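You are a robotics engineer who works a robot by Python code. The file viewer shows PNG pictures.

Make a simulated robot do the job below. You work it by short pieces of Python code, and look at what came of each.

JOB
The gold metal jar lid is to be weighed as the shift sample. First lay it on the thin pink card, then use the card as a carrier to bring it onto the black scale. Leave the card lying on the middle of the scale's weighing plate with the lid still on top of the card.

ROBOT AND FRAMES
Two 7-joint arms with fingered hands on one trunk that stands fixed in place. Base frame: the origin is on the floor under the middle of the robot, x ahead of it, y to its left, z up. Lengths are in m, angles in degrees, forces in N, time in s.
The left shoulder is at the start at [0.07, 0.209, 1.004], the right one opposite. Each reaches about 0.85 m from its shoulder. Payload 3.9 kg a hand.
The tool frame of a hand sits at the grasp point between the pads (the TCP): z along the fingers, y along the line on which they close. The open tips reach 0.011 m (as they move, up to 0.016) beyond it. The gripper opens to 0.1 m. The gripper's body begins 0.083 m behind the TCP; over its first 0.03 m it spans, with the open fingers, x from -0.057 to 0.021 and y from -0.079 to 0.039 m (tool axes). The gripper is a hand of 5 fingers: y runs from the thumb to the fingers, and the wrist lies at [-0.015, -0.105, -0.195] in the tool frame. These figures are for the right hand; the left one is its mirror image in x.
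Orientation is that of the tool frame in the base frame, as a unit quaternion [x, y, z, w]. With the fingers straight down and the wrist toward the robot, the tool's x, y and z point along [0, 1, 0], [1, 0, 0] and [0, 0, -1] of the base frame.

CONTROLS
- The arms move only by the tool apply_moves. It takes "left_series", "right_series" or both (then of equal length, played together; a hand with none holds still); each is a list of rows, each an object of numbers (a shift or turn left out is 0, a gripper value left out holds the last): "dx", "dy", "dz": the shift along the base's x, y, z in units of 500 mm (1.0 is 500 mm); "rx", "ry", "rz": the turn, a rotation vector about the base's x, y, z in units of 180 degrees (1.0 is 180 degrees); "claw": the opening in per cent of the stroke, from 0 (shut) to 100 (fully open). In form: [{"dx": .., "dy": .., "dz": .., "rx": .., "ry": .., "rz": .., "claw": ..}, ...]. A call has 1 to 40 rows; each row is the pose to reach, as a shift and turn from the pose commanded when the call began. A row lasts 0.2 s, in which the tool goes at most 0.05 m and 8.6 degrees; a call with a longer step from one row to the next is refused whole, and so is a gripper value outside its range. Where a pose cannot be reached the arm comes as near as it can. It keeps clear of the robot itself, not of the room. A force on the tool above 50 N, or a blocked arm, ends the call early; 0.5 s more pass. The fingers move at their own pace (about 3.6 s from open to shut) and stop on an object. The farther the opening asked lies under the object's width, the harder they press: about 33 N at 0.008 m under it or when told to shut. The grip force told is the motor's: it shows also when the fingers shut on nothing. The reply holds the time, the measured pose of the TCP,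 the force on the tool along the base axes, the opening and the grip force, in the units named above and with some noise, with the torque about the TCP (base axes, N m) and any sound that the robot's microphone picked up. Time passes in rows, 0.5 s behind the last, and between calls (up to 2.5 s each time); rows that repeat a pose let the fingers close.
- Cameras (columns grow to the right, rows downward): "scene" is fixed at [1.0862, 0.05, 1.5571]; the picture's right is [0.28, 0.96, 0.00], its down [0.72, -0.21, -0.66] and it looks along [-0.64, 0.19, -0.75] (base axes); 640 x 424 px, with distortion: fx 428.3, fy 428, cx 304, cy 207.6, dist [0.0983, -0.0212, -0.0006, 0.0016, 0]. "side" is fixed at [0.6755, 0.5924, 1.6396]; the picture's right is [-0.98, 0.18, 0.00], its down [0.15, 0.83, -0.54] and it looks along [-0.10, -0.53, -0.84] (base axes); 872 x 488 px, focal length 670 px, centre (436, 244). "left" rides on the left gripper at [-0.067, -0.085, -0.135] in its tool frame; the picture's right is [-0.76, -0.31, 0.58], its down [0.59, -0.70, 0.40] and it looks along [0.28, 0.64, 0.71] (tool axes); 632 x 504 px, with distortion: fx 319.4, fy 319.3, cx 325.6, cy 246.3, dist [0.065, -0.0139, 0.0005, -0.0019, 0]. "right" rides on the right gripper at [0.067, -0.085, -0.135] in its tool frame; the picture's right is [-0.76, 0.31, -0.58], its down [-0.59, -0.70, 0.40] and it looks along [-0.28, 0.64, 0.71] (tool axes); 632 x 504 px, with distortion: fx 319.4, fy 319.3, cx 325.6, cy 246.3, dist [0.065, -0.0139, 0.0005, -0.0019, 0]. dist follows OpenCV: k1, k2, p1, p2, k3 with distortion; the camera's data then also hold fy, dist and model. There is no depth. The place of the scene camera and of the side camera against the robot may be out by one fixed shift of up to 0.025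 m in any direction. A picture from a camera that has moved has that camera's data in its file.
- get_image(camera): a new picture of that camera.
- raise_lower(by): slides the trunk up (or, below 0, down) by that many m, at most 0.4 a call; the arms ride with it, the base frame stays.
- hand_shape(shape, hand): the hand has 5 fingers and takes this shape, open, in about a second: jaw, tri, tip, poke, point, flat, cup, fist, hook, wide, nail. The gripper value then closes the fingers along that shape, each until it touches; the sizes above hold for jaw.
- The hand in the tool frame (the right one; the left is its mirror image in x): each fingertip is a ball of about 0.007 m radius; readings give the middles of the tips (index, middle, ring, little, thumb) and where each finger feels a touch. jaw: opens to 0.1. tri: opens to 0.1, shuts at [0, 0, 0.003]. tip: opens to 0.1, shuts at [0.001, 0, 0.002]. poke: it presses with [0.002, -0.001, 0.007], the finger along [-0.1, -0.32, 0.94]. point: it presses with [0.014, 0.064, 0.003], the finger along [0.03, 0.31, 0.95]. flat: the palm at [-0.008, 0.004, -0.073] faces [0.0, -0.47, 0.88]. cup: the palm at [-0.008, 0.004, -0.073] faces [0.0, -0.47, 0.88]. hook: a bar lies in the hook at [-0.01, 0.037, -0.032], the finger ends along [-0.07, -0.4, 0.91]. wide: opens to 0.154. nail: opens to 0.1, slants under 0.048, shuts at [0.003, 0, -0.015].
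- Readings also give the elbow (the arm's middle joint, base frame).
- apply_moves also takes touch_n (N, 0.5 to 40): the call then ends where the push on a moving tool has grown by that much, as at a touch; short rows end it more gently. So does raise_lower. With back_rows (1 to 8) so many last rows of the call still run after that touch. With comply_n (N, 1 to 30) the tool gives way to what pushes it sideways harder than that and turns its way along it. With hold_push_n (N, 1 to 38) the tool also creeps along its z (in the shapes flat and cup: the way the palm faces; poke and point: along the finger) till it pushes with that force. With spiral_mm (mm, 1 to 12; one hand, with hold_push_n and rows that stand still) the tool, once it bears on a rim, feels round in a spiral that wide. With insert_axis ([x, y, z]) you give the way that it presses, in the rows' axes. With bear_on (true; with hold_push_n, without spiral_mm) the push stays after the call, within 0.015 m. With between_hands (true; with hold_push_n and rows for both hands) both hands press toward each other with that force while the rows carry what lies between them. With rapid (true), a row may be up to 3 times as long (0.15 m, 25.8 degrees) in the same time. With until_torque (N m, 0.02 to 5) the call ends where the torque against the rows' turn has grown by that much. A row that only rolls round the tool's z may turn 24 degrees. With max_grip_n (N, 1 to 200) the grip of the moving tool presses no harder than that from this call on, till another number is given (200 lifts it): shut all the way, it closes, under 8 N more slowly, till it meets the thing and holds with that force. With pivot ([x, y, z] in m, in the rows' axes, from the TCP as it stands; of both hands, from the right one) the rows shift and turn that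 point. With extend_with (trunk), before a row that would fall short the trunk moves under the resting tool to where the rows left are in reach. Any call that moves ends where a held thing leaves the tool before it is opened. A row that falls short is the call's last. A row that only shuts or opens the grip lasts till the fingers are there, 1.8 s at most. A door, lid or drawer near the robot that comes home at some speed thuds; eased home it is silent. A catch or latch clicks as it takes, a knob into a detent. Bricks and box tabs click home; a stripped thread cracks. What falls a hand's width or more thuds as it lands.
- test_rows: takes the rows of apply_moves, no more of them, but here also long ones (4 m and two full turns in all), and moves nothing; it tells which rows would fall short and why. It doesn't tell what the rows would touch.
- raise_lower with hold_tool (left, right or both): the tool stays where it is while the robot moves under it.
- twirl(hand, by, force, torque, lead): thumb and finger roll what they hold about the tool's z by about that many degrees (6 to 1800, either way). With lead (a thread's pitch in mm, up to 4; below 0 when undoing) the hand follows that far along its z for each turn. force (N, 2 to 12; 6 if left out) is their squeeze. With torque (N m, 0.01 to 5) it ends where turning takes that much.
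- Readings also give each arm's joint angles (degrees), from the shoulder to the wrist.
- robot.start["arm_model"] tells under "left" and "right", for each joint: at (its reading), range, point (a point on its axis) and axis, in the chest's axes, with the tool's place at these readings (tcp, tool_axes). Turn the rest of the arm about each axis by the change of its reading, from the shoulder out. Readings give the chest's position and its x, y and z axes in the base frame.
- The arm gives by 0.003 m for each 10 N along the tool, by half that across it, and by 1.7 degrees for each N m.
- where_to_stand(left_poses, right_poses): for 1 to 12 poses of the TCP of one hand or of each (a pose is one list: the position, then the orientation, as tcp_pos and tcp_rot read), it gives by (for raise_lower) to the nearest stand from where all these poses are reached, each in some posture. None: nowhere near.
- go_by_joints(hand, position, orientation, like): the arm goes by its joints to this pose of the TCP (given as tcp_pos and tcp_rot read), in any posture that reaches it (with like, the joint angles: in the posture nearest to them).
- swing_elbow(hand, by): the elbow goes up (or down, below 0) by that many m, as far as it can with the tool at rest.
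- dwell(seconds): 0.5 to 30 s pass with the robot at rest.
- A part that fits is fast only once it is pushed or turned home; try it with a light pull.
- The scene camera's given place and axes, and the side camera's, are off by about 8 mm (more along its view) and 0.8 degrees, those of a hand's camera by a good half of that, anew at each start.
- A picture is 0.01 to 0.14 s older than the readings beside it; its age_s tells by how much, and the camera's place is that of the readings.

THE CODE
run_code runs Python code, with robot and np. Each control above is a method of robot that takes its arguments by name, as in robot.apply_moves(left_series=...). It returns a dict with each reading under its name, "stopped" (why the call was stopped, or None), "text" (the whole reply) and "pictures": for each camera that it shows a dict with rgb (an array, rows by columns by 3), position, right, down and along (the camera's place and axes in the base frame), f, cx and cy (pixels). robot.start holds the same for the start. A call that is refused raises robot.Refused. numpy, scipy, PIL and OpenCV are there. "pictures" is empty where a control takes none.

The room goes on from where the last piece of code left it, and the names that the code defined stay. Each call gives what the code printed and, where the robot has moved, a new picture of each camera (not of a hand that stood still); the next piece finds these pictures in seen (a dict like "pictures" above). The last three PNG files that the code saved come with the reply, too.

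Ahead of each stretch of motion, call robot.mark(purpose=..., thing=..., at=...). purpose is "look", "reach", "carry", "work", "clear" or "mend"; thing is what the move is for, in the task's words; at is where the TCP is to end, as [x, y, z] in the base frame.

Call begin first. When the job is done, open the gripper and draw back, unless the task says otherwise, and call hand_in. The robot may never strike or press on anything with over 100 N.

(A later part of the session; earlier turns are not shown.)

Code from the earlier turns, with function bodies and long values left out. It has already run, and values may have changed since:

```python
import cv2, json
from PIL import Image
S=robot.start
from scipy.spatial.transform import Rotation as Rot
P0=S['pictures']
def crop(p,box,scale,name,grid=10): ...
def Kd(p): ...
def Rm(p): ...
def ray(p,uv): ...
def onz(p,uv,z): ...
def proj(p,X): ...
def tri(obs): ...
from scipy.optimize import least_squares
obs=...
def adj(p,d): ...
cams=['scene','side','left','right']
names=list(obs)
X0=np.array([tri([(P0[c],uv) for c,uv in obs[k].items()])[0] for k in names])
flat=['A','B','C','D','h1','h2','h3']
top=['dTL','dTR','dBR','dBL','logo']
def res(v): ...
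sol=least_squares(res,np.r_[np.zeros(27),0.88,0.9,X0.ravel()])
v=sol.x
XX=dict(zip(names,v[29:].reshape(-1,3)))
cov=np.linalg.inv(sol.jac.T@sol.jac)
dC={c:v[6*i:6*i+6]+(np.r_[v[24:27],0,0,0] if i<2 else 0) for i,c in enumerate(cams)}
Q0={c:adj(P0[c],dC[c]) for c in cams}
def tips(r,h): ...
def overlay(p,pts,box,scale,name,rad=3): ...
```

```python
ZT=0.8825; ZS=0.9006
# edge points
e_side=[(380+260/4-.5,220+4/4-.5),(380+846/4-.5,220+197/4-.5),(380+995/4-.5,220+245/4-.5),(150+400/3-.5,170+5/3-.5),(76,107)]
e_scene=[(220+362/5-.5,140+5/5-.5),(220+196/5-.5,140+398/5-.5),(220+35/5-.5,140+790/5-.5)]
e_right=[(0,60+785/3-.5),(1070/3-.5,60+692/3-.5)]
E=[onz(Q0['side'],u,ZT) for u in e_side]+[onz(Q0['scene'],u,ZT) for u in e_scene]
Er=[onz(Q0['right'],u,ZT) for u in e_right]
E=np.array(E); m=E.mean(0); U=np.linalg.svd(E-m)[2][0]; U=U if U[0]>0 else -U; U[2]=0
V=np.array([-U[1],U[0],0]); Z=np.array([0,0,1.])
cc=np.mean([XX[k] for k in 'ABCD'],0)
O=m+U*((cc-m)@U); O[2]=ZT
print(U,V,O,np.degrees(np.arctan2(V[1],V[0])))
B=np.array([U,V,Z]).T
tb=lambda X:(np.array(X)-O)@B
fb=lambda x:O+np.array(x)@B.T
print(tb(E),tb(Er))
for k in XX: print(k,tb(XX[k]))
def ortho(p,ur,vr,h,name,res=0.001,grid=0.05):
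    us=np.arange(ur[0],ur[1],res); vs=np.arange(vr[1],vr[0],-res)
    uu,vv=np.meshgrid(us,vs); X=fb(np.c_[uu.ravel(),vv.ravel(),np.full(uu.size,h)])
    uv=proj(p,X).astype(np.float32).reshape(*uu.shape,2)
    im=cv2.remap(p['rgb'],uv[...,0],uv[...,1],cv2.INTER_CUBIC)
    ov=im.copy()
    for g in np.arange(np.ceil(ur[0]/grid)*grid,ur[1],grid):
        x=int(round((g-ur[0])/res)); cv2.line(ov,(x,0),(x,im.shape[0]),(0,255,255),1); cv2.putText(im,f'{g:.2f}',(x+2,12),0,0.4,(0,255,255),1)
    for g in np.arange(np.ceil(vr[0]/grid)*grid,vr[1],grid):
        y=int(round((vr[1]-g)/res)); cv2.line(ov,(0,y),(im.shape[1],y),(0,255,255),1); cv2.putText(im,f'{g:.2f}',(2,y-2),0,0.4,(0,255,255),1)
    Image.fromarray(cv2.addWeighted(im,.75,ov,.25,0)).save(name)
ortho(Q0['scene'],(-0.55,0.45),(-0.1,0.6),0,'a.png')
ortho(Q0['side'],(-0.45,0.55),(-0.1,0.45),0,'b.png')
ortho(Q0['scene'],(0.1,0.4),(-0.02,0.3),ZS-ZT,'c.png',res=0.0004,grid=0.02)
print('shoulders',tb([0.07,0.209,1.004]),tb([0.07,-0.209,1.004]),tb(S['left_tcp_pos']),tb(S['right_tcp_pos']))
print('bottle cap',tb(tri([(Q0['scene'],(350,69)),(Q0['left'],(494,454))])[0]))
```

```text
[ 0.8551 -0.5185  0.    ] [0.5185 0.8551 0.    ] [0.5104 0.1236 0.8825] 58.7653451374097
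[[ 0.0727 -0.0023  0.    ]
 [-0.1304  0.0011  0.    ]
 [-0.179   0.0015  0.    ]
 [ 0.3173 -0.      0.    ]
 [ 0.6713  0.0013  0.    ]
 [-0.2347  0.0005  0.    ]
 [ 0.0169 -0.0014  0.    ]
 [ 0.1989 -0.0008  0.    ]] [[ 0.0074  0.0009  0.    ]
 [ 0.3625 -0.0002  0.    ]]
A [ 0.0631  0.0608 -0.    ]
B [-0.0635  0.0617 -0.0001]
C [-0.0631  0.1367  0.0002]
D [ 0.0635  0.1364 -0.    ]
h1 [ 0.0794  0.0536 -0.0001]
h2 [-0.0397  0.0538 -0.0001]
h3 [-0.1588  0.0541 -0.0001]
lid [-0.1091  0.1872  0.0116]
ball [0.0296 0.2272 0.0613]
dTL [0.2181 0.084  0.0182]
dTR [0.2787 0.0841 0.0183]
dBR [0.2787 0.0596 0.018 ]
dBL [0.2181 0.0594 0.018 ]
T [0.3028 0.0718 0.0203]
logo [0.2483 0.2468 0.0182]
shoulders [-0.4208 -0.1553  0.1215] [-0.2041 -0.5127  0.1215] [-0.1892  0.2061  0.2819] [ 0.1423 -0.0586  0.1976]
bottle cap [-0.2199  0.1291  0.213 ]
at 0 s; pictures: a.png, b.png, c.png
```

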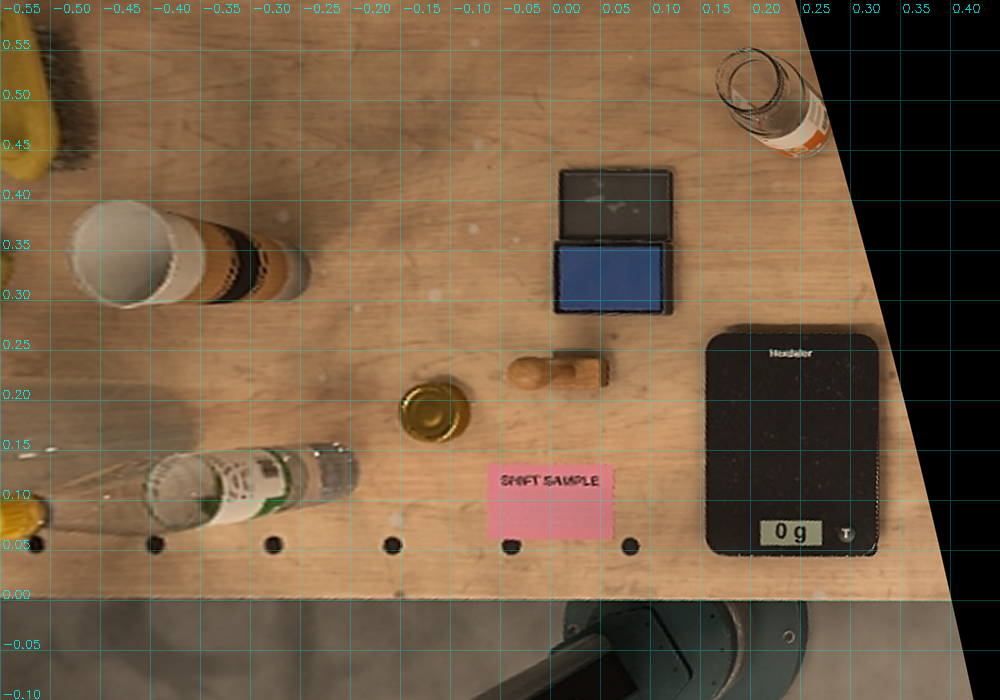

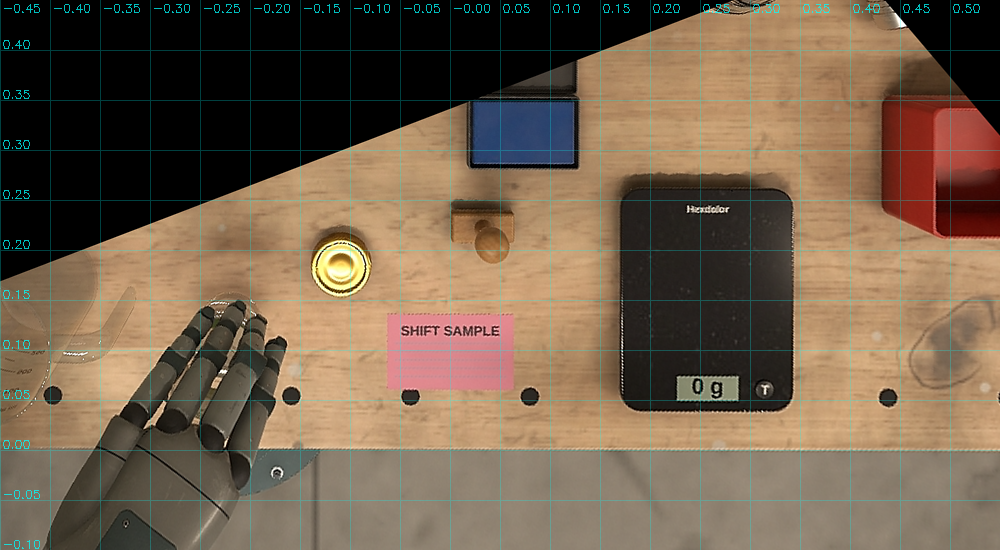

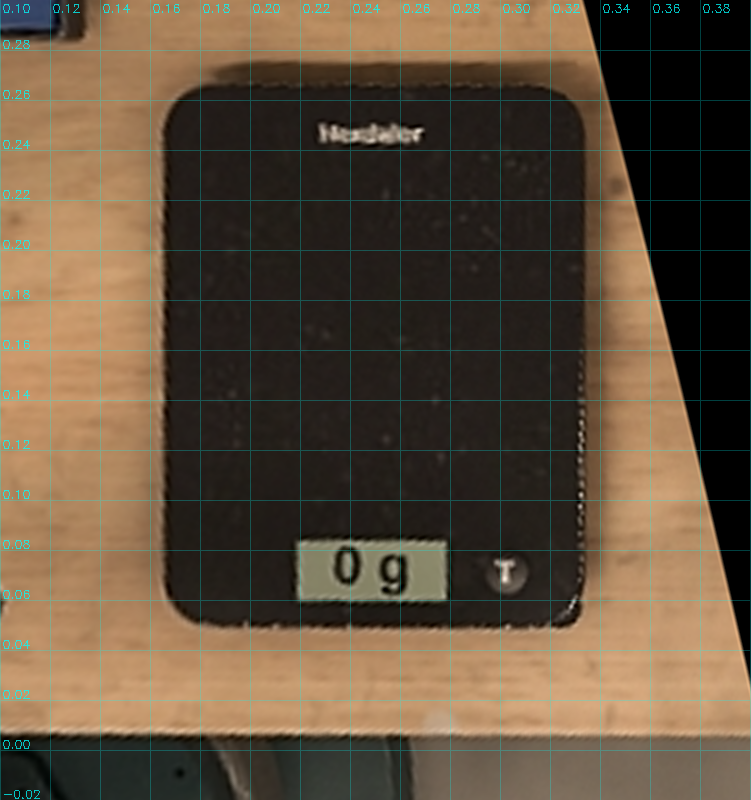

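```python
from scipy.spatial.transform import Slerp
AM=S['arm_model']
def fk(h,q,chest=np.array([0,-0.0016,1.004])):
    m=AM[h]; T=np.eye(4); pts=[]
    for i in range(7):
        a=np.array(m['axis'][i]);p=np.array(m['point'][i])
        pts.append(T[:3,:3]@p+T[:3,3]+chest)
        R=Rot.from_rotvec(a/np.linalg.norm(a)*np.radians(q[i]-m['at'][i])).as_matrix()
        Ti=np.eye(4);Ti[:3,:3]=R;Ti[:3,3]=p-R@p;T=T@Ti
    return T[:3,:3]@np.array(m['tcp'])+T[:3,3]+chest, T[:3,:3]@np.array(m['tool_axes']).T, np.array(pts)
for q4 in (2,10,20,30,40):
    q=list(AM['right']['at']);q[3]=q4;pp=fk('right',q)[2];print(q4,np.linalg.norm(pp[5]-pp[1]))
def ori(phi,tilt=0,roll=0):
    # phi: heading from u (deg); tilt: 0 fingers down, 90 fingers level with thumb below; roll about heading
    d=U*np.cos(np.radians(phi))+V*np.sin(np.radians(phi)); x=np.cross(Z,d)
    R=Rot.from_matrix(np.array([x,d,-Z]).T)
    return Rot.from_rotvec(d*np.radians(roll))*Rot.from_rotvec(-x*np.radians(tilt))*R
cmd={'p':np.array(S['right_tcp_pos']),'R':Rot.from_quat(S['right_tcp_rot'])}
def row(p,R,claw=None):
    d=(np.array(p)-cmd['p'])/0.5; rv=(R*cmd['R'].inv()).as_rotvec()/np.pi
    r=dict(dx=float(d[0]),dy=float(d[1]),dz=float(d[2]),rx=float(rv[0]),ry=float(rv[1]),rz=float(rv[2]))
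    if claw is not None: r['claw']=float(claw)
    return r
for phi in (95,100,105,110):
  for tilt in (0,3):
    R=ori(phi,tilt)
    t=robot.test_rows(right_series=[row(fb([-0.10,0.175,0.05]),R),row(fb([-0.109,0.187,0.012]),R)])
    w=fb([-0.109,0.187,0.012])+R.apply([-0.015,-0.105,-0.195]); c=tb(fb([-0.109,0.187,0.012])+R.apply([0.067,-0.085,-0.135]))
    print(phi,tilt,round(np.linalg.norm(w-[0.07,-0.21,1.004]),3),round(np.linalg.norm(c[:2]-[-0.221,0.129]),3),t['text'])
print(t)
```

```text
2 0.6259097205884129
10 0.6277800364648946
20 0.6258430776574055
30 0.6191720085981799
40 0.6078185504062876
95 0 0.615 0.062 right hand would fall short: row 1, 2 (row 1: joint 7 at its end (1 is at the shoulder); short by 0.249 m and 30.0 degrees; no clear posture reaches the last pose from here; it does with the tool turned by [13.0, -7.0, 0.0] degrees about the base axes; with extend_with the robot looks for a place from which the rows are in reach)
right fingertips at the last pose, as now bent (base frame): [[0.533, 0.392, 0.894], [0.549, 0.386, 0.89], [0.565, 0.379, 0.894], [0.576, 0.369, 0.915], [0.489, 0.288, 0.891]]
95 3 0.605 0.066 right hand would fall short: row 1, 2 (row 1: joint 7 at its end (1 is at the shoulder); short by 0.2 m and 24.0 degrees; no clear posture reaches the last pose from here; it does with the tool turned by [14.0, 5.0, 1.0] degrees about the base axes; with extend_with the robot looks for a place from which the rows are in reach)
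right fingertips at the last pose, as now bent (base frame): [[0.533, 0.392, 0.897], [0.549, 0.387, 0.893], [0.565, 0.379, 0.897], [0.576, 0.368, 0.918], [0.489, 0.288, 0.888]]
100 0 0.619 0.071 right hand would fall short: row 1, 2 (row 1: joint 7 at its end (1 is at the shoulder); short by 0.324 m and 42.0 degrees; no clear posture reaches the last pose from here; it does with the tool turned by [14.0, -5.0, 0.0] degrees about the base axes; with extend_with the robot looks for a place from which the rows are in reach)
right fingertips at the last pose, as now bent (base frame): [[0.529, 0.394, 0.894], [0.545, 0.389, 0.89], [0.561, 0.383, 0.894], [0.574, 0.374, 0.915], [0.493, 0.286, 0.891]]
100 3 0.609 0.076 right hand would fall short: row 1, 2 (row 1: joint 7 at its end (1 is at the shoulder); short by 0.276 m and 37.0 degrees; the last pose is in reach with the trunk moved by 0.1 m; with extend_with the robot looks for a place from which the rows are in reach)
right fingertips at the last pose, as now bent (base frame): [[0.529, 0.393, 0.897], [0.545, 0.389, 0.893], [0.561, 0.383, 0.897], [0.573, 0.373, 0.918], [0.493, 0.286, 0.888]]
105 0 0.624 0.081 right hand would fall short: row 1, 2 (row 1: joint 7 at its end (1 is at the shoulder); short by 0.347 m and 51.0 degrees; no clear posture reaches the last pose from here; it does with the tool turned by [14.0, -4.0, 0.0] degrees about the base axes; with extend_with the robot looks for a place from which the rows are in reach)
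right fingertips at the last pose, as now bent (base frame): [[0.524, 0.395, 0.894], [0.541, 0.392, 0.89], [0.557, 0.387, 0.894], [0.57, 0.379, 0.915], [0.498, 0.284, 0.891]]
105 3 0.615 0.086 right hand would fall short: row 1, 2 (row 1: joint 7 at its end (1 is at the shoulder); short by 0.333 m and 49.0 degrees; no clear posture reaches the last pose from here; it does with the tool turned by [14.0, -4.0, 0.0] degrees about the base axes; with extend_with the robot looks for a place from which the rows are in reach)
right fingertips at the last pose, as now bent (base frame): [[0.524, 0.395, 0.897], [0.541, 0.392, 0.893], [0.557, 0.387, 0.897], [0.57, 0.378, 0.918], [0.498, 0.285, 0.888]]
110 0 0.63 0.09 right hand would fall short: row 1, 2 (row 1: joint 7 at its end (1 is at the shoulder); short by 0.357 m and 57.0 degrees; no clear posture reaches the last pose from here; it does with the tool turned by [8.0, -12.0, 0.0] degrees about the base axes; with extend_with the robot looks for a place from which the rows are in reach)
right fingertips at the last pose, as now bent (base frame): [[0.519, 0.395, 0.894], [0.536, 0.394, 0.89], [0.553, 0.391, 0.894], [0.567, 0.384, 0.915], [0.503, 0.283, 0.891]]
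110 3 0.621 0.095 right hand would fall short: row 1, 2 (row 1: joint 7 at its end (1 is at the shoulder); short by 0.353 m and 56.0 degrees; no clear posture reaches the last pose from here; it does with the tool turned by [15.0, -3.0, 0.0] degrees about the base axes; with extend_with the robot looks for a place from which the rows are in reach)
right fingertips at the last pose, as now bent (base frame): [[0.519, 0.395, 0.897], [0.536, 0.394, 0.893], [0.553, 0.391, 0.897], [0.567, 0.383, 0.918], [0.503, 0.283, 0.888]]
{'stopped': None, 'text': 'right hand would fall short: row 1, 2 (row 1: joint 7 at its end (1 is at the shoulder); short by 0.353 m and 56.0 degrees; no clear posture reaches the last pose from here; it does with the tool turned by [15.0, -3.0, 0.0] degrees about the base axes; with extend_with the robot looks for a place from which the rows are in reach)\nright fingertips at the last pose, as now bent (base frame): [[0.519, 0.395, 0.897], [0.536, 0.394, 0.893], [0.553, 0.391, 0.897], [0.567, 0.383, 0.918], [0.503, 0.283, 0.888]]', 'right hand would fall short': 'row 1, 2 (row 1: joint 7 at its end (1 is at the shoulder); short by 0.353 m and 56.0 degrees; no clear posture reaches the last pose from here; it does with the tool turned by [15.0, -3.0, 0.0] degrees about the base axes; with extend_with the robot looks for a place from which the rows are in reach)', 'right fingertips at the last pose, as now bent (base frame)': [[0.519, 0.395, 0.897], [0.536, 0.394, 0.893], [0.553, 0.391, 0.897], [0.567, 0.383, 0.918], [0.503, 0.283, 0.888]], 'pictures': {}}
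at 0 s; pictures: scene, side
```

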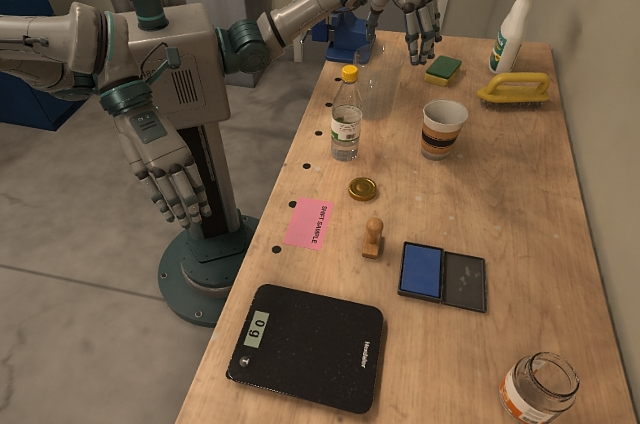

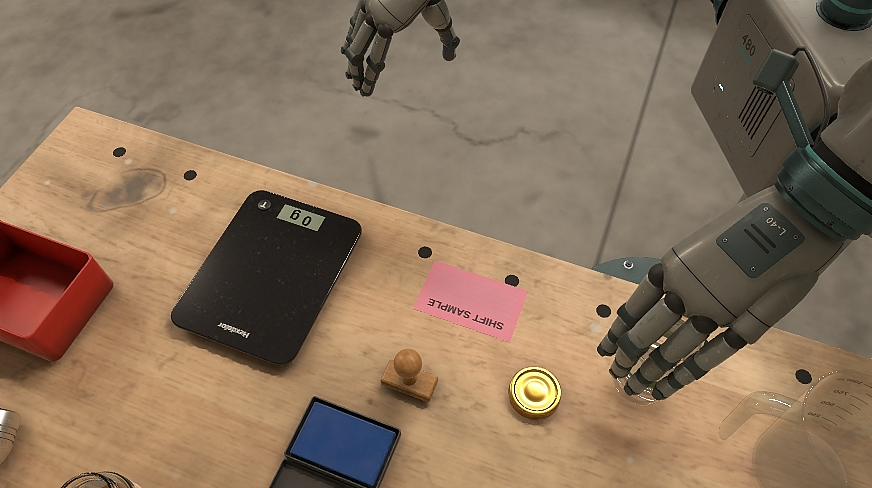

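```python
def jac(h,q):
    p,R,_=fk(h,q);J=np.zeros((6,7))
    for i in range(7):
        q2=np.array(q,float);q2[i]+=0.01;p2,R2,_=fk(h,q2)
        J[:3,i]=(p2-p)/np.radians(0.01);J[3:,i]=0.3*Rot.from_matrix(R2@R.T).as_rotvec()/np.radians(0.01)
    return p,R,J
def ik(h,q,p,R,it=60):
    q=np.array(q,float);lim=np.array(AM[h]['range'])
    for _ in range(it):
        p1,R1,J=jac(h,q);e=np.r_[p-p1,0.3*(R*Rot.from_matrix(R1).inv()).as_rotvec()]
        if np.linalg.norm(e)<2e-4:break
        for _2 in range(3):
            dq=np.degrees(J.T@np.linalg.solve(J@J.T+1e-4*np.eye(6),e))
            bad=((q>=lim[:,1])&(dq>0))|((q<=lim[:,0])&(dq<0))
            if not bad.any():break
            J[:,bad]=0
        dq*=min(1,10/max(1e-9,np.abs(dq).max()))
        q=np.clip(q+dq,lim[:,0],lim[:,1])
    return q,np.linalg.norm(e)
BOT=np.array([-0.221,0.129])
def botdist(x):
    x=tb(x);r=np.linalg.norm(x[:2]-BOT)
    return min(np.hypot(max(r-0.03,0),max(x[2]-0.17,0)),np.hypot(max(r-0.017,0),max(x[2]-0.215,0)))
def armclear(h,q):
    p,R,pts=fk(h,q)
    return [round(min(botdist(a+(b-a)*t) for t in np.linspace(0,1,15)),3) for a,b in ((pts[1],pts[3]),(pts[3],pts[5]),(pts[5],pts[6]))]
CM={h:{'p':np.array(S[h+'_tcp_pos']),'R':Rot.from_quat(S[h+'_tcp_rot']),'c':100.} for h in ('left','right')}
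def row(h,p,R,claw=None):
    d=(np.array(p)-CM[h]['p'])/0.5; rv=(R*CM[h]['R'].inv()).as_rotvec()/np.pi
    r=dict(dx=float(d[0]),dy=float(d[1]),dz=float(d[2]),rx=float(rv[0]),ry=float(rv[1]),rz=float(rv[2]))
    if claw is not None: r['claw']=float(claw)
    return r
def sim(h,q,wps,p=None,R=None,n=6):
    p=CM[h]['p'] if p is None else p;R=CM[h]['R'] if R is None else R
    for p2,R2 in wps:
        sl=Slerp([0,1],Rot.concatenate([R,R2]));cl=[]
        for t in np.linspace(0,1,n+1)[1:]:
            q,e=ik(h,q,p+(p2-p)*t,sl(t));cl.append(armclear(h,q))
        print(tb(p2),np.round(q),round(e,4),'elbow',tb(fk(h,q)[2][3]).round(3),np.min(cl,0))
        p,R=p2,R2
    return q
for phi in (90,105,120):
    wps=[(fb([-0.105,0.19,0.22]),ori(phi-15)),(fb([-0.109,0.187,0.08]),ori(phi)),(fb([-0.109,0.187,0.015]),ori(phi)),(fb([0.02,0.10,0.03]),ori(phi-15)),(fb([-0.025,0.115,0.007]),ori(70,10)),(fb([-0.025,0.025,0.007]),ori(70,10)),(fb([0.0,0.10,0.15]),ori(50,10)),(fb([0.21,0.06,0.025]),ori(35,18)),(fb([0.21,0.17,0.025]),ori(35,18))]
    sim('left',S['left_joint angles'],wps)
    print(robot.test_rows(left_series=[row('left',*w) for w in wps])['text'])
print('jug',tb(onz(Q0['side'],(850,440),ZT+0.1)))
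crop(P0['scene'],(290,0,480,170),5,'a.png')
```

```text
[-0.105  0.19   0.22 ] [ 162.   52.   47.   94.  -48. -117.  107.] 0.0 elbow [-0.463  0.068  0.298] [0.244 0.162 0.169]
[-0.109  0.187  0.08 ] [ 158.   56.   36.  110.  -59. -111.  131.] 0.0 elbow [-0.462  0.085  0.275] [0.233 0.067 0.083]
[-0.109  0.187  0.015] [ 152.   59.   33.  115.  -68. -105.  135.] 0.0002 elbow [-0.459  0.097  0.255] [0.222 0.027 0.068]
[0.02 0.1  0.03] [138.  36.  48. 102. -64. -95. 127.] 0.0 elbow [-0.347  0.067  0.291] [0.145 0.039 0.089]
[-0.025  0.115  0.007] [143.  46.  41. 119. -82. -93. 133.] 0.0 elbow [-0.396  0.085  0.279] [0.15  0.078 0.149]
[-0.025  0.025  0.007] [145.  34.  46. 125. -71. -97. 148.] 0.0 elbow [-0.359  0.05   0.315] [0.172 0.087 0.158]
[-0.    0.1   0.15] [148.  51.  57. 109. -71. -92.  99.] 0.0 elbow [-0.426  0.084  0.283] [0.181 0.116 0.173]
[0.21  0.06  0.025] [ 119.   24.   59.   82. -100.  -60.   94.] 0.0 elbow [-0.255  0.05   0.239] [0.073 0.07  0.192]
[0.21  0.17  0.025] [114.  28.  60.  68. -97. -49.  73.] 0.0 elbow [-0.266  0.07   0.214] [0.057 0.039 0.264]
every row is in reach
left fingertips at the last pose, as now bent (base frame): [[0.831, 0.157, 0.925], [0.833, 0.175, 0.922], [0.831, 0.191, 0.926], [0.82, 0.206, 0.944], [0.724, 0.157, 0.887]]
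[-0.105  0.19   0.22 ] [ 163.   45.   41.   90.  -41. -122.  122.] 0.0 elbow [-0.444  0.049  0.324] [0.242 0.169 0.177]
[-0.109  0.187  0.08 ] [ 158.   46.   31.  105.  -49. -113.  145.] 0.0 elbow [-0.433  0.065  0.307] [0.223 0.08  0.101]
[-0.109  0.187  0.015] [ 152.   48.   29.  109.  -58. -107.  149.] 0.0002 elbow [-0.425  0.08   0.288] [0.207 0.039 0.087]
[0.02 0.1  0.03] [ 139.   29.   44.   96.  -54. -101.  141.] 0.0 elbow [-0.32   0.045  0.304] [0.144 0.053 0.108]
[-0.025  0.115  0.007] [143.  46.  41. 119. -82. -93. 133.] 0.0 elbow [-0.396  0.084  0.28 ] [0.147 0.078 0.149]
[-0.025  0.025  0.007] [145.  34.  46. 125. -71. -97. 148.] 0.0 elbow [-0.359  0.049  0.316] [0.173 0.087 0.158]
[-0.    0.1   0.15] [148.  51.  56. 109. -71. -91.  99.] 0.0 elbow [-0.426  0.083  0.283] [0.182 0.116 0.173]
[0.21  0.06  0.025] [ 119.   23.   59.   82. -100.  -60.   94.] 0.0 elbow [-0.255  0.05   0.24 ] [0.073 0.071 0.192]
[0.21  0.17  0.025] [114.  28.  60.  68. -96. -49.  73.] 0.0 elbow [-0.266  0.07   0.214] [0.057 0.039 0.264]
every row is in reach
left fingertips at the last pose, as now bent (base frame): [[0.831, 0.157, 0.925], [0.833, 0.175, 0.922], [0.831, 0.191, 0.926], [0.82, 0.206, 0.944], [0.724, 0.157, 0.887]]
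[-0.105  0.19   0.22 ] [ 163.   36.   34.   85.  -32. -126.  136.] 0.0 elbow [-0.418  0.026  0.346] [0.241 0.178 0.184]
[-0.109  0.187  0.08 ] [ 156.   36.   26.   99.  -38. -115.  156.] 0.0 elbow [-0.4    0.042  0.331] [0.215 0.094 0.12 ]
[-0.109  0.187  0.015] [ 151.   38.   25.  103.  -46. -108.  160.] 0.0002 elbow [-0.39   0.059  0.312] [0.193 0.054 0.105]
[0.02 0.1  0.03] [ 138.   21.   40.   89.  -42. -106.  153.] 0.0 elbow [-0.293  0.019  0.313] [0.151 0.069 0.126]
[-0.025  0.115  0.007] [144.  45.  40. 119. -82. -92. 133.] 0.0 elbow [-0.395  0.082  0.284] [0.152 0.08  0.149]
[-0.025  0.025  0.007] [146.  33.  45. 125. -71. -96. 147.] 0.0 elbow [-0.359  0.045  0.319] [0.175 0.089 0.158]
[-0.    0.1   0.15] [149.  51.  55. 109. -70. -91.  98.] 0.0 elbow [-0.427  0.081  0.286] [0.185 0.118 0.173]
[0.21  0.06  0.025] [ 119.   23.   58.   82. -100.  -59.   94.] 0.0 elbow [-0.255  0.048  0.242] [0.076 0.073 0.192]
[0.21  0.17  0.025] [114.  28.  59.  68. -96. -49.  73.] 0.0 elbow [-0.265  0.069  0.217] [0.058 0.04  0.264]
every row is in reach
left fingertips at the last pose, as now bent (base frame): [[0.831, 0.157, 0.925], [0.833, 0.175, 0.922], [0.831, 0.191, 0.926], [0.82, 0.206, 0.944], [0.724, 0.157, 0.887]]
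jug [-0.4057  0.1631  0.1   ]
at 0 s; pictures: scene, side, a.png
```

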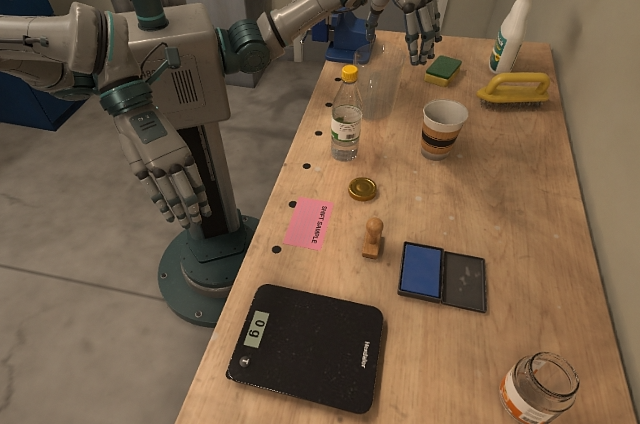

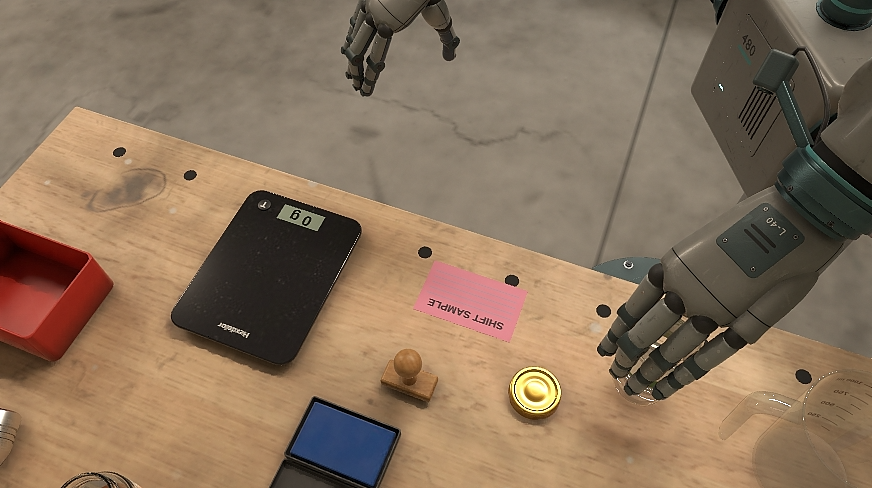

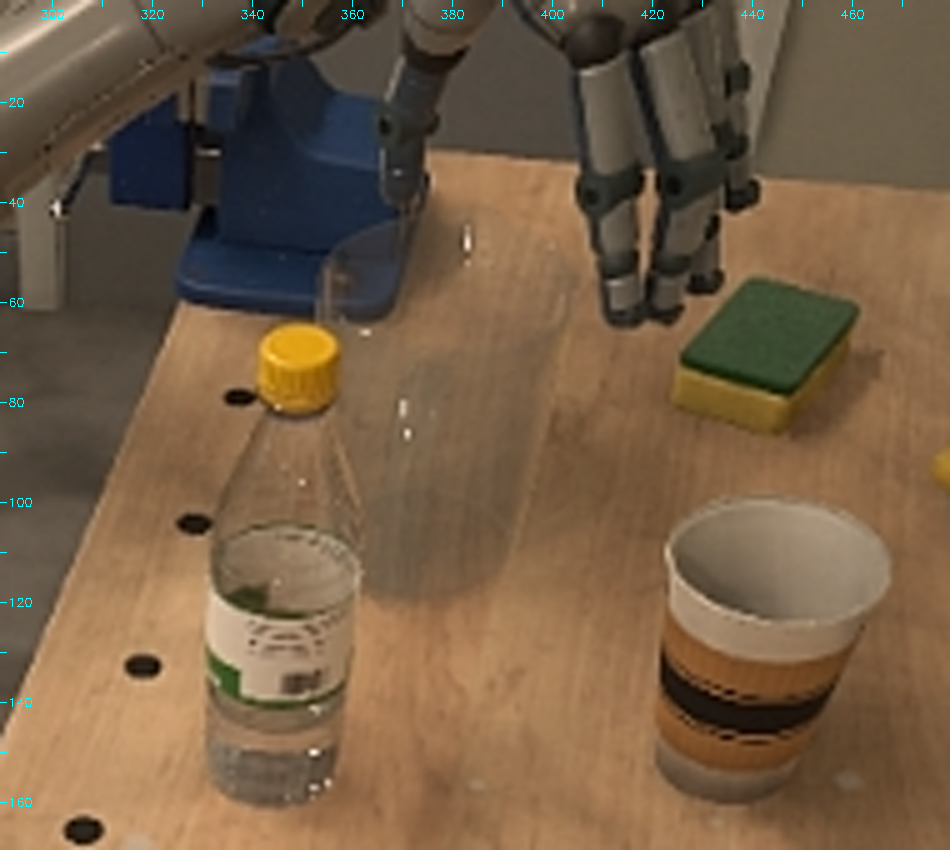

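```python
CH=np.array([0,-0.0016,1.004])
_fk=fk
def fk(h,q,chest=None): return _fk(h,q,CH if chest is None else chest)
def nullscan(h,q,p,R,steps=8,sgn=1,st=8):
    q,e=ik(h,q,p,R,200);last=None
    for k in range(steps):
        pts=fk(h,q)[2]
        print('   ',np.round(q),round(e,4),'elbow',tb(pts[3]).round(3),np.array(armclear(h,q)))
        n=np.linalg.svd(jac(h,q)[2])[2][-1]
        if last is None:
            if (fk(h,q+n)[2][3][2]-pts[3][2])*sgn<0:n=-n
        elif n@last<0:n=-n
        last=n
        q,e=ik(h,np.clip(q+n*st,*np.array(AM[h]['range']).T),p,R)
q0=[152,48,29,109,-58,-107,149]
for dz in (0,0.1,0.18):
    CH[2]=1.004+dz
    for phi in (90,110):
        print('trunk',dz,'phi',phi); nullscan('left',q0,fb([-0.109,0.187,0.015]),ori(phi),5,1,16)
    print('trunk',dz,'final'); nullscan('left',[114,28,60,68,-96,-49,73],fb([0.21,0.17,0.025]),ori(35,18),5,1,20)
CH[2]=1.004
```

```text
trunk 0 phi 90
    [ 153.   58.   32.  114.  -68. -103.  134.] 0.0 elbow [-0.458  0.095  0.259] [0.223 0.028 0.068]
    [159.  51.  23. 114. -67. -94. 131.] 0.0001 elbow [-0.453  0.076  0.29 ] [0.231 0.037 0.068]
    [163.  43.  16. 114. -64. -85. 127.] 0.0001 elbow [-0.442  0.052  0.321] [0.239 0.047 0.068]
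    [166.  34.   9. 114. -61. -75. 123.] 0.0001 elbow [-0.426  0.022  0.349] [0.248 0.057 0.068]
    [167.  25.   4. 114. -57. -65. 118.] 0.0 elbow [-0.407 -0.011  0.371] [0.259 0.066 0.068]
trunk 0 phi 110
    [ 151.   45.   28.  107.  -54. -108.  153.] 0.0 elbow [-0.414  0.074  0.296] [0.201 0.043 0.093]
    [156.  38.  21. 107. -52. -98. 148.] 0.0001 elbow [-0.404  0.05   0.323] [0.212 0.057 0.093]
    [159.  30.  14. 107. -49. -89. 142.] 0.0001 elbow [-0.39   0.022  0.347] [0.225 0.071 0.093]
    [161.  21.   8. 107. -45. -80. 136.] 0.0 elbow [-0.372 -0.01   0.367] [0.238 0.083 0.093]
    [162.  13.   2. 107. -39. -71. 130.] 0.0 elbow [-0.351 -0.044  0.379] [0.252 0.094 0.093]
trunk 0 final
    [114.  28.  59.  68. -96. -49.  73.] 0.0001 elbow [-0.266  0.07   0.215] [0.057 0.039 0.264]
    [121.  23.  45.  68. -89. -41.  73.] 0.0002 elbow [-0.259  0.051  0.244] [0.076 0.059 0.264]
    [126.  17.  32.  68. -80. -33.  72.] 0.0 elbow [-0.249  0.026  0.268] [0.104 0.088 0.264]
    [130.  10.  21.  68. -70. -25.  68.] 0.0 elbow [-0.238 -0.001  0.284] [0.133 0.114 0.264]
    [132.   4.  13.  68. -56. -19.  60.] 0.0 elbow [-0.227 -0.025  0.292] [0.157 0.135 0.264]
trunk 0.1 phi 90
    [142.  58.  29. 117. -83. -93. 140.] 0.0 elbow [-0.437  0.109  0.334] [0.229 0.038 0.068]
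    [147.  50.  20. 117. -81. -84. 139.] 0.0002 elbow [-0.423  0.093  0.368] [0.237 0.048 0.068]
    [151.  41.  13. 117. -79. -74. 137.] 0.0001 elbow [-0.403  0.07   0.4  ] [0.246 0.057 0.068]
    [153.  32.   7. 117. -77. -64. 135.] 0.0001 elbow [-0.379  0.042  0.428] [0.257 0.068 0.068]
    [154.  22.   2. 117. -73. -53. 132.] 0.0 elbow [-0.352  0.009  0.449] [0.268 0.075 0.068]
trunk 0.1 phi 110
    [139.  46.  27. 110. -67. -97. 158.] 0.0 elbow [-0.388  0.093  0.364] [0.212 0.06  0.093]
    [144.  38.  19. 110. -65. -88. 154.] 0.0001 elbow [-0.372  0.072  0.393] [0.225 0.072 0.093]
    [147.  30.  13. 110. -61. -78. 150.] 0.0001 elbow [-0.351  0.045  0.418] [0.238 0.084 0.093]
    [148.  21.   7. 110. -57. -68. 145.] 0.0 elbow [-0.328  0.014  0.437] [0.252 0.096 0.093]
    [149.  12.   1. 110. -52. -60. 140.] 0.0 elbow [-0.304 -0.019  0.448] [0.264 0.104 0.093]
trunk 0.1 final
    [ 106.   27.   55.   69. -111.  -42.   85.] 0.0 elbow [-0.252  0.073  0.278] [0.079 0.062 0.264]
    [ 113.   21.   40.   69. -107.  -34.   89.] 0.0 elbow [-0.24   0.053  0.308] [0.111 0.093 0.264]
    [ 118.   13.   27.   69. -102.  -25.   94.] 0.0 elbow [-0.224  0.025  0.332] [0.146 0.124 0.264]
    [122.   4.  13.  69. -98. -16.  99.] 0.0002 elbow [-0.205 -0.009  0.348] [0.18  0.153 0.264]
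    [123.  -5.   0.  69. -93.  -6. 103.] 0.0001 elbow [-0.186 -0.046  0.352] [0.21  0.178 0.264]
trunk 0.18 phi 90
    [129.  55.  27. 114. -94. -84. 145.] 0.0 elbow [-0.405  0.117  0.394] [0.242 0.051 0.068]
    [135.  47.  19. 114. -92. -75. 146.] 0.0002 elbow [-0.383  0.102  0.426] [0.252 0.059 0.068]
    [138.  37.  12. 114. -90. -65. 146.] 0.0001 elbow [-0.356  0.08   0.456] [0.264 0.069 0.068]
    [140.  27.   5. 114. -88. -55. 146.] 0.0001 elbow [-0.325  0.051  0.48 ] [0.275 0.076 0.068]
    [141.  17.  -0. 114. -86. -44. 145.] 0.0 elbow [-0.293  0.017  0.496] [0.286 0.083 0.068]
trunk 0.18 phi 110
    [127.  44.  27. 107. -77. -89. 162.] 0.0 elbow [-0.358  0.104  0.412] [0.23  0.074 0.093]
    [132.  36.  19. 107. -74. -80. 160.] 0.0001 elbow [-0.336  0.083  0.439] [0.244 0.086 0.093]
    [135.  27.  12. 107. -70. -70. 157.] 0.0001 elbow [-0.311  0.057  0.463] [0.258 0.097 0.093]
    [136.  18.   6. 107. -66. -60. 153.] 0.0001 elbow [-0.284  0.027  0.479] [0.272 0.106 0.093]
    [137.   9.   0. 107. -60. -51. 148.] 0.0001 elbow [-0.258 -0.005  0.488] [0.283 0.113 0.093]
trunk 0.18 final
    [  97.   24.   53.   64. -123.  -37.   94.] 0.0001 elbow [-0.237  0.067  0.318] [0.113 0.094 0.264]
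    [ 104.   19.   39.   64. -121.  -30.  102.] 0.0002 elbow [-0.222  0.05   0.345] [0.144 0.121 0.264]
    [ 108.   11.   25.   64. -120.  -24.  111.] 0.0002 elbow [-0.204  0.026  0.365] [0.174 0.147 0.264]
    [ 111.    4.   13.   64. -122.  -17.  123.] 0.0002 elbow [-0.188 -0.001  0.377] [0.2   0.169 0.264]
    [ 112.   -2.    5.   64. -128.  -12.  136.] 0.0 elbow [-0.175 -0.024  0.381] [0.218 0.183 0.264]
at 0 s; pictures: none, as the robot has not moved
```

```python
def hd(phi): return np.array([np.cos(np.radians(phi)),np.sin(np.radians(phi)),0])
for ph0,ph1 in ((45,90),(55,100)):
    pin=np.array([-0.05,-0.018,0.0005])
    wps=[(fb([0.05,-0.09,0.12]),ori(ph0,45)),(fb(pin-0.06*hd(ph0)),ori(ph0,90)),(fb(pin),ori(ph0,90)),(fb(pin+[0,0,0.04]),ori(ph0,90)),(fb([0.23,0,0.04]),ori(ph1,90)),(fb([0.23,0,0.019]),ori(ph1,90)),(fb([0.22,-0.05,0.03]),ori(ph1-10,80)),(fb([0.21,0.0,0.07]),ori(70,45)),(fb([0.21,0.06,0.025]),ori(60,35)),(fb([0.21,0.17,0.025]),ori(60,35))]
    sim('right',S['right_joint angles'],wps)
    print(robot.test_rows(right_series=[row('right',*w) for w in wps])['text'])
    print(robot.where_to_stand(right_poses=[list(map(float,np.r_[p,R.as_quat()])) for p,R in wps[1:]])['text'])
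```

```text
[ 0.05 -0.09  0.12] [145.  32.  57. 136.  11.  78. -85.] 0.0 elbow [ 0.001 -0.544  0.324] [0.613 0.372 0.351]
[-0.0924 -0.0604  0.0005] [ 131.  -23.   44.  124.  -60.  164. -101.] 0.0765 elbow [-0.093 -0.293  0.273] [0.424 0.304 0.271]
[-0.05   -0.018   0.0005] [ 119.  -23.   38.  110.  -69.  164. -104.] 0.0426 elbow [-0.068 -0.281  0.227] [0.411 0.264 0.239]
[-0.05   -0.018   0.0405] [ 128.  -23.   42.  115.  -63.  164. -102.] 0.03 elbow [-0.087 -0.29   0.264] [0.413 0.265 0.24 ]
[0.23 0.   0.04] [101.  -2.   4.  56. -82. 115.  -4.] 0.0001 elbow [ 0.035 -0.352  0.149] [0.421 0.297 0.275]
[0.23  0.    0.019] [ 97.  -3.   4.  52. -83. 116.  -4.] 0.0 elbow [ 0.036 -0.351  0.129] [0.515 0.509 0.514]
[ 0.22 -0.05  0.03] [118.  -0.   1.  85. -80. 114. -15.] 0.0 elbow [ 0.026 -0.374  0.228] [0.518 0.512 0.514]
[ 0.21 -0.    0.07] [144. -14.   2.  94. -58.  54.  25.] 0.0001 elbow [-0.078 -0.357  0.33 ] [0.503 0.456 0.452]
[0.21  0.06  0.025] [138. -23.   4.  82. -40.  29.  34.] 0.0 elbow [-0.092 -0.313  0.298] [0.448 0.385 0.393]
[0.21  0.17  0.025] [116. -22.  14.  44. -41.   3.  35.] 0.0 elbow [-0.049 -0.286  0.212] [0.422 0.336 0.341]
right hand would fall short: row 2 (row 2: the arm would meet the robot's body; short by 0.082 m and 20.0 degrees; another posture of the arm reaches the last pose; with extend_with the robot looks for a place from which the rows are in reach)
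right fingertips at the last pose, as now bent (base frame): [[0.815, 0.187, 0.939], [0.827, 0.174, 0.937], [0.833, 0.158, 0.94], [0.827, 0.138, 0.955], [0.738, 0.138, 0.871]]
by: None
[ 0.05 -0.09  0.12] [137.  44.  61. 137.   7.  65. -91.] 0.0 elbow [ 0.032 -0.585  0.274] [0.613 0.401 0.376]
[-0.0844 -0.0671  0.0005] [  89.    7.   48.  122. -124.  159. -135.] 0.0001 elbow [ 0.05  -0.376  0.095] [0.532 0.336 0.304]
[-0.05   -0.018   0.0005] [ 100.   -4.   42.  112. -109.  164. -123.] 0.0 elbow [ 0.018 -0.33   0.151] [0.488 0.293 0.266]
[-0.05   -0.018   0.0405] [ 110.   -5.   44.  117. -101.  164. -120.] 0.0002 elbow [ 0.008 -0.331  0.197] [0.485 0.293 0.266]
[0.23 0.   0.04] [ 93.  -3.  -1.  38. -85. 117.   9.] 0.0001 elbow [ 0.036 -0.351  0.106] [0.464 0.323 0.297]
[0.23  0.    0.019] [ 88.  -3.  -1.  32. -85. 116.  10.] 0.0001 elbow [ 0.034 -0.353  0.081] [0.515 0.512 0.534]
[ 0.22 -0.05  0.03] [113.  -2.  -4.  75. -87. 119.  -7.] 0.0 elbow [ 0.029 -0.364  0.208] [0.517 0.515 0.534]
[ 0.21 -0.    0.07] [144. -20.  -3.  94. -57.  59.  29.] 0.0001 elbow [-0.096 -0.335  0.323] [0.476 0.444 0.452]
[0.21  0.06  0.025] [138. -23.   4.  82. -40.  29.  34.] 0.0 elbow [-0.092 -0.313  0.298] [0.448 0.385 0.393]
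[0.21  0.17  0.025] [116. -22.  14.  44. -41.   3.  35.] 0.0 elbow [-0.049 -0.286  0.212] [0.422 0.336 0.341]
every row is in reach
right fingertips at the last pose, as now bent (base frame): [[0.815, 0.187, 0.939], [0.827, 0.174, 0.937], [0.833, 0.158, 0.94], [0.827, 0.138, 0.955], [0.738, 0.138, 0.871]]
by: None
at 0 s; pictures: scene, side
```

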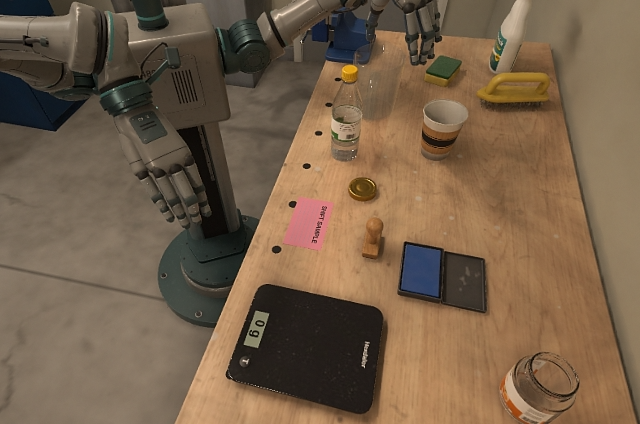

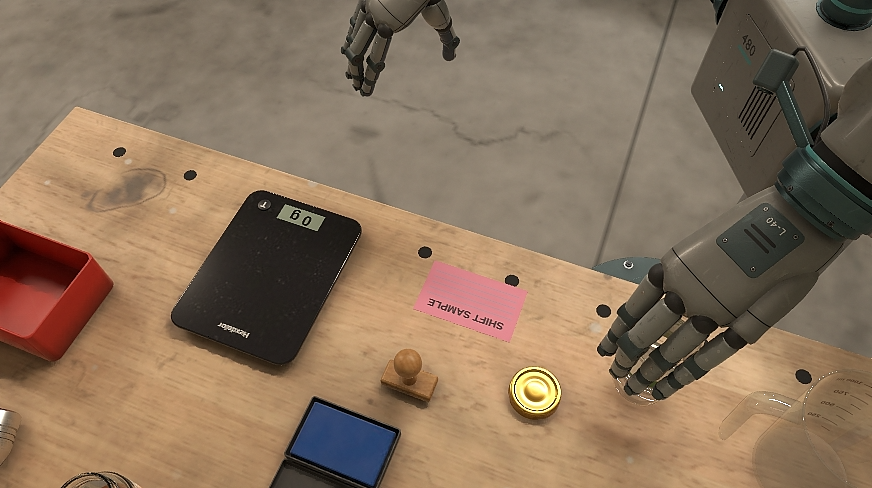

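```python
rng=np.random.default_rng(0)
pin=np.array([-0.05,-0.018,0.0005]);ph0=50
p=fb(pin-0.06*hd(ph0));R=ori(ph0,90)
sols=[]
for k in range(24):
    q=np.r_[0,10,10,100,rng.uniform(-150,150),rng.choice([-60,60]),rng.uniform(-160,160)]
    q,e=ik('right',q,p,R,80)
    if e<1e-3: sols.append(q)
sols.sort(key=lambda q:(q[5]>0,q[1]))
for q in sols: print(np.round(q),fk('right',q)[2][3].round(3),fk('right',q)[2][5].round(3))
for ph,pp in ((45,pin-0.06*hd(45)),(50,pin),(90,[0.23,0,0.019]),(100,[0.23,0,0.019])):
    print(ph,robot.where_to_stand(right_poses=[list(map(float,np.r_[fb(pp),ori(ph,90).as_quat()]))])['text'])
```

```text
[ -42.  -20.  141.  120.  -25.  -41. -172.] [-0.089 -0.096  0.79 ] [0.222 0.038 0.778]
[  56.   21.   73.  119.  137. -113.  134.] [ 0.295 -0.287  0.839] [0.222 0.038 0.778]
[  55.   21.   73.  120.  137. -113.  134.] [ 0.295 -0.287  0.839] [0.222 0.038 0.778]
[  55.   21.   73.  119.  136. -112.  133.] [ 0.293 -0.287  0.837] [0.222 0.038 0.778]
[  54.   21.   74.  120.  136. -111.  133.] [ 0.292 -0.288  0.834] [0.222 0.038 0.778]
[  52.   22.   76.  119.  132. -108.  131.] [ 0.284 -0.291  0.826] [0.222 0.038 0.778]
[  49.   22.   78.  119.  130. -106.  130.] [ 0.276 -0.293  0.818] [0.222 0.038 0.778]
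[  49.   22.   78.  119.  129. -105.  129.] [ 0.276 -0.294  0.818] [0.222 0.038 0.778]
[  47.   23.   80.  119.  127. -103.  128.] [ 0.268 -0.296  0.81 ] [0.222 0.038 0.778]
[  46.   23.   80.  119.  126. -102.  128.] [ 0.267 -0.296  0.81 ] [0.222 0.038 0.778]
[  45.   23.   81.  119.  124. -101.  127.] [ 0.261 -0.297  0.805] [0.222 0.038 0.778]
[  44.   23.   82.  119.  124. -100.  127.] [ 0.259 -0.297  0.803] [0.222 0.038 0.778]
[  44.   23.   82.  119.  124. -100.  127.] [ 0.259 -0.297  0.803] [0.222 0.038 0.778]
[ 42.  24.  84. 119. 121. -97. 125.] [ 0.251 -0.299  0.796] [0.222 0.038 0.778]
[  46.   23.   80.  120. -117.  102. -116.] [ 0.265 -0.296  0.808] [0.222 0.038 0.778]
45 by: 0.0
50 by: 0.0
90 by: -0.2
100 by: -0.2
at 0 s; pictures: scene, side
```

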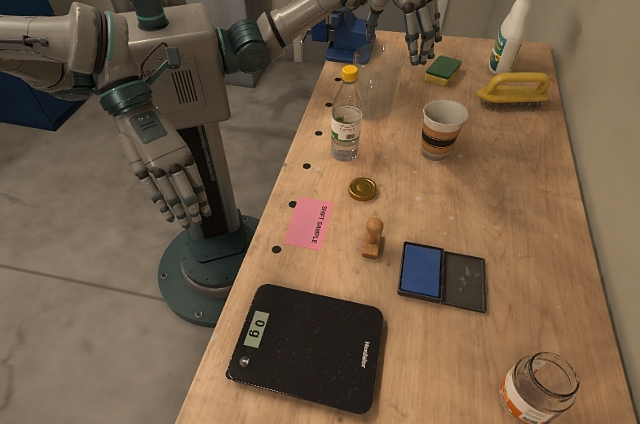

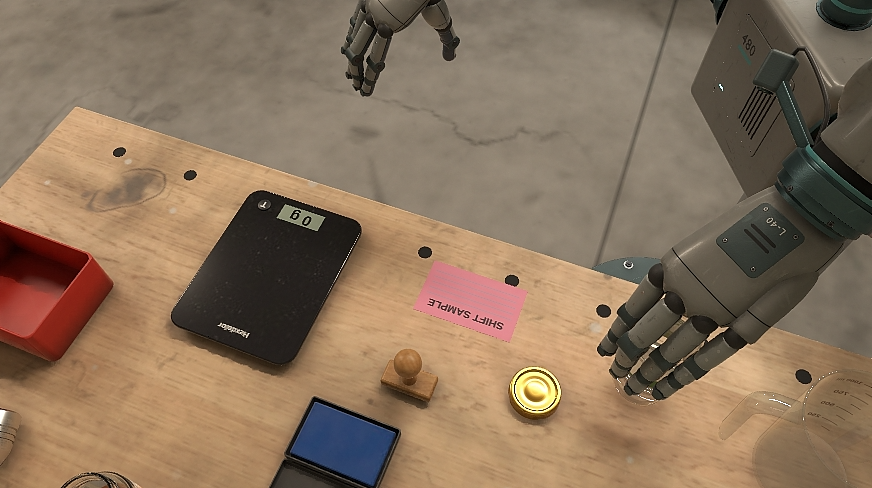

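```python
from scipy.interpolate import PchipInterpolator
LAST={'r':S}
def path(h,wps,n=None,vmax=0.035,wmax=7.5,ease=True):
    P=[CM[h]['p']]+[np.array(w[0]) for w in wps]
    RV=[np.zeros(3)]+[(w[1]*CM[h]['R'].inv()).as_rotvec() for w in wps]
    C=[CM[h]['c']]
    for w in wps: C.append(w[2] if len(w)>2 and w[2] is not None else C[-1])
    s=[0]
    for i in range(1,len(P)):
        s.append(s[-1]+max(np.linalg.norm(P[i]-P[i-1])/vmax,np.degrees(np.linalg.norm(RV[i]-RV[i-1]))/wmax,1e-3))
    f=PchipInterpolator(s,np.c_[np.array(P),np.array(RV),C])
    n=n or max(2,int(np.ceil(s[-1]*(1.3 if ease else 1))))
    t=np.linspace(0,1,n+1)[1:]
    if ease:
        a=0.23;t=np.where(t<a,t*t/(2*a),np.where(t>1-a,1-a-(1-t)**2/(2*a),t-a/2))/(1-a)
    Y=f(t*s[-1])
    return [(y[:3],Rot.from_rotvec(y[3:6])*CM[h]['R'],float(np.clip(y[6],0,100)) if np.ptp(C)>0 else None) for y in Y]
def report(r,h):
    print('stopped',r['stopped'],'| tcp',tb(r[h+'_tcp_pos']),'F',r[h+'_wrist_force'],'w',r[h+'_grip_width'],'gf',r[h+'_gripper_force'])
    print('q',r[h+'_joint angles'],'elbow',tb(r[h+'_elbow']),'chest',r['chest position'])
    CH[:]=r['chest position']; print('clear',np.array(armclear(h,r[h+'_joint angles'])))
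    print('tips tool',r[h+'_fingertips']);print(tb(tips(r,h)))
    for k in r:
        if k not in S and k!='pictures': print(k,':',r[k])
def run(ps,**kw):
    a={h+'_series':[row(h,*w) for w in ps[h]] for h in ps}
    r=robot.apply_moves(**a,**kw);LAST['r']=r
    for h in ps:
        if r['stopped'] or 'hold_push_n' in kw:
            CM[h]['p']=np.array(r[h+'_tcp_pos'])
            if (Rot.from_quat(r[h+'_tcp_rot'])*ps[h][-1][1].inv()).magnitude()>0.02: CM[h]['R']=Rot.from_quat(r[h+'_tcp_rot'])
            else: CM[h]['R']=ps[h][-1][1]
        else: CM[h]['p'],CM[h]['R']=ps[h][-1][:2]
        cs=[w[2] for w in ps[h] if len(w)>2 and w[2] is not None]
        if cs: CM[h]['c']=cs[-1]
        report(r,h)
    return r
def test(ps): print(robot.test_rows(**{h+'_series':[row(h,*w) for w in ps[h]] for h in ps})['text'].split('\n')[0])
def mark(purpose,thing,x): robot.mark(purpose=purpose,thing=thing,at=[float(a) for a in fb(x)])
ps={'left':path('left',[(fb([-0.125,0.195,0.25]),ori(85),90),(fb([-0.107,0.187,0.125]),ori(115),78)])}
print(len(ps['left']));test(ps)
mark('reach','gold metal jar lid',[-0.109,0.187,0.015])
r=robot.hand_shape(shape='tri',hand='left');report(r,'left')
r=run(ps)
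```

```text
11
every row is in reach
stopped None | tcp [-0.1892  0.2061  0.2819] F [0.2, 0.3, 0.2] w 0.0999 gf 0.0
q [169.6, 66.2, 54.6, 90.6, -41.5, -124.3, 78.2] elbow [-0.5147  0.0824  0.2559] chest [-0.0003, -0.0016, 1.004]
clear [0.265 0.215 0.219]
tips tool [[-0.0079, 0.0547, 0.0006], [0.0082, 0.0565, 0.0042], [0.0235, -0.0145, -0.0353], [0.0352, -0.0139, -0.0427], [0.0, -0.0577, 0.0032]]
[[-0.149   0.2441  0.2814]
 [-0.1605  0.2555  0.2778]
 [-0.2166  0.2093  0.3172]
 [-0.2254  0.217   0.3246]
 [-0.225   0.1609  0.2786]]
stopped None | tcp [-0.1068  0.1866  0.1249] F [1.4, 0.1, 0.2] w 0.0766 gf 0.0
q [154.4, 42.6, 37.4, 95.8, -36.6, -128.3, 157.4] elbow [-0.4145  0.0629  0.3135] chest [-0.0004, -0.0017, 1.0042]
clear [0.212 0.109 0.13 ]
tips tool [[-0.0093, 0.0453, 0.0028], [0.0076, 0.0449, 0.0038], [0.0238, -0.0167, -0.0406], [0.0338, -0.0159, -0.049], [0.0003, -0.0453, 0.0026]]
[[-0.1173  0.2316  0.1221]
 [-0.1325  0.2242  0.121 ]
 [-0.1216  0.1614  0.1654]
 [-0.1311  0.1579  0.1737]
 [-0.088   0.1454  0.1224]]
left joints allow a turn about the tool's z of : [200.0, -60.0]
at 4 s; pictures: scene, left, side
```

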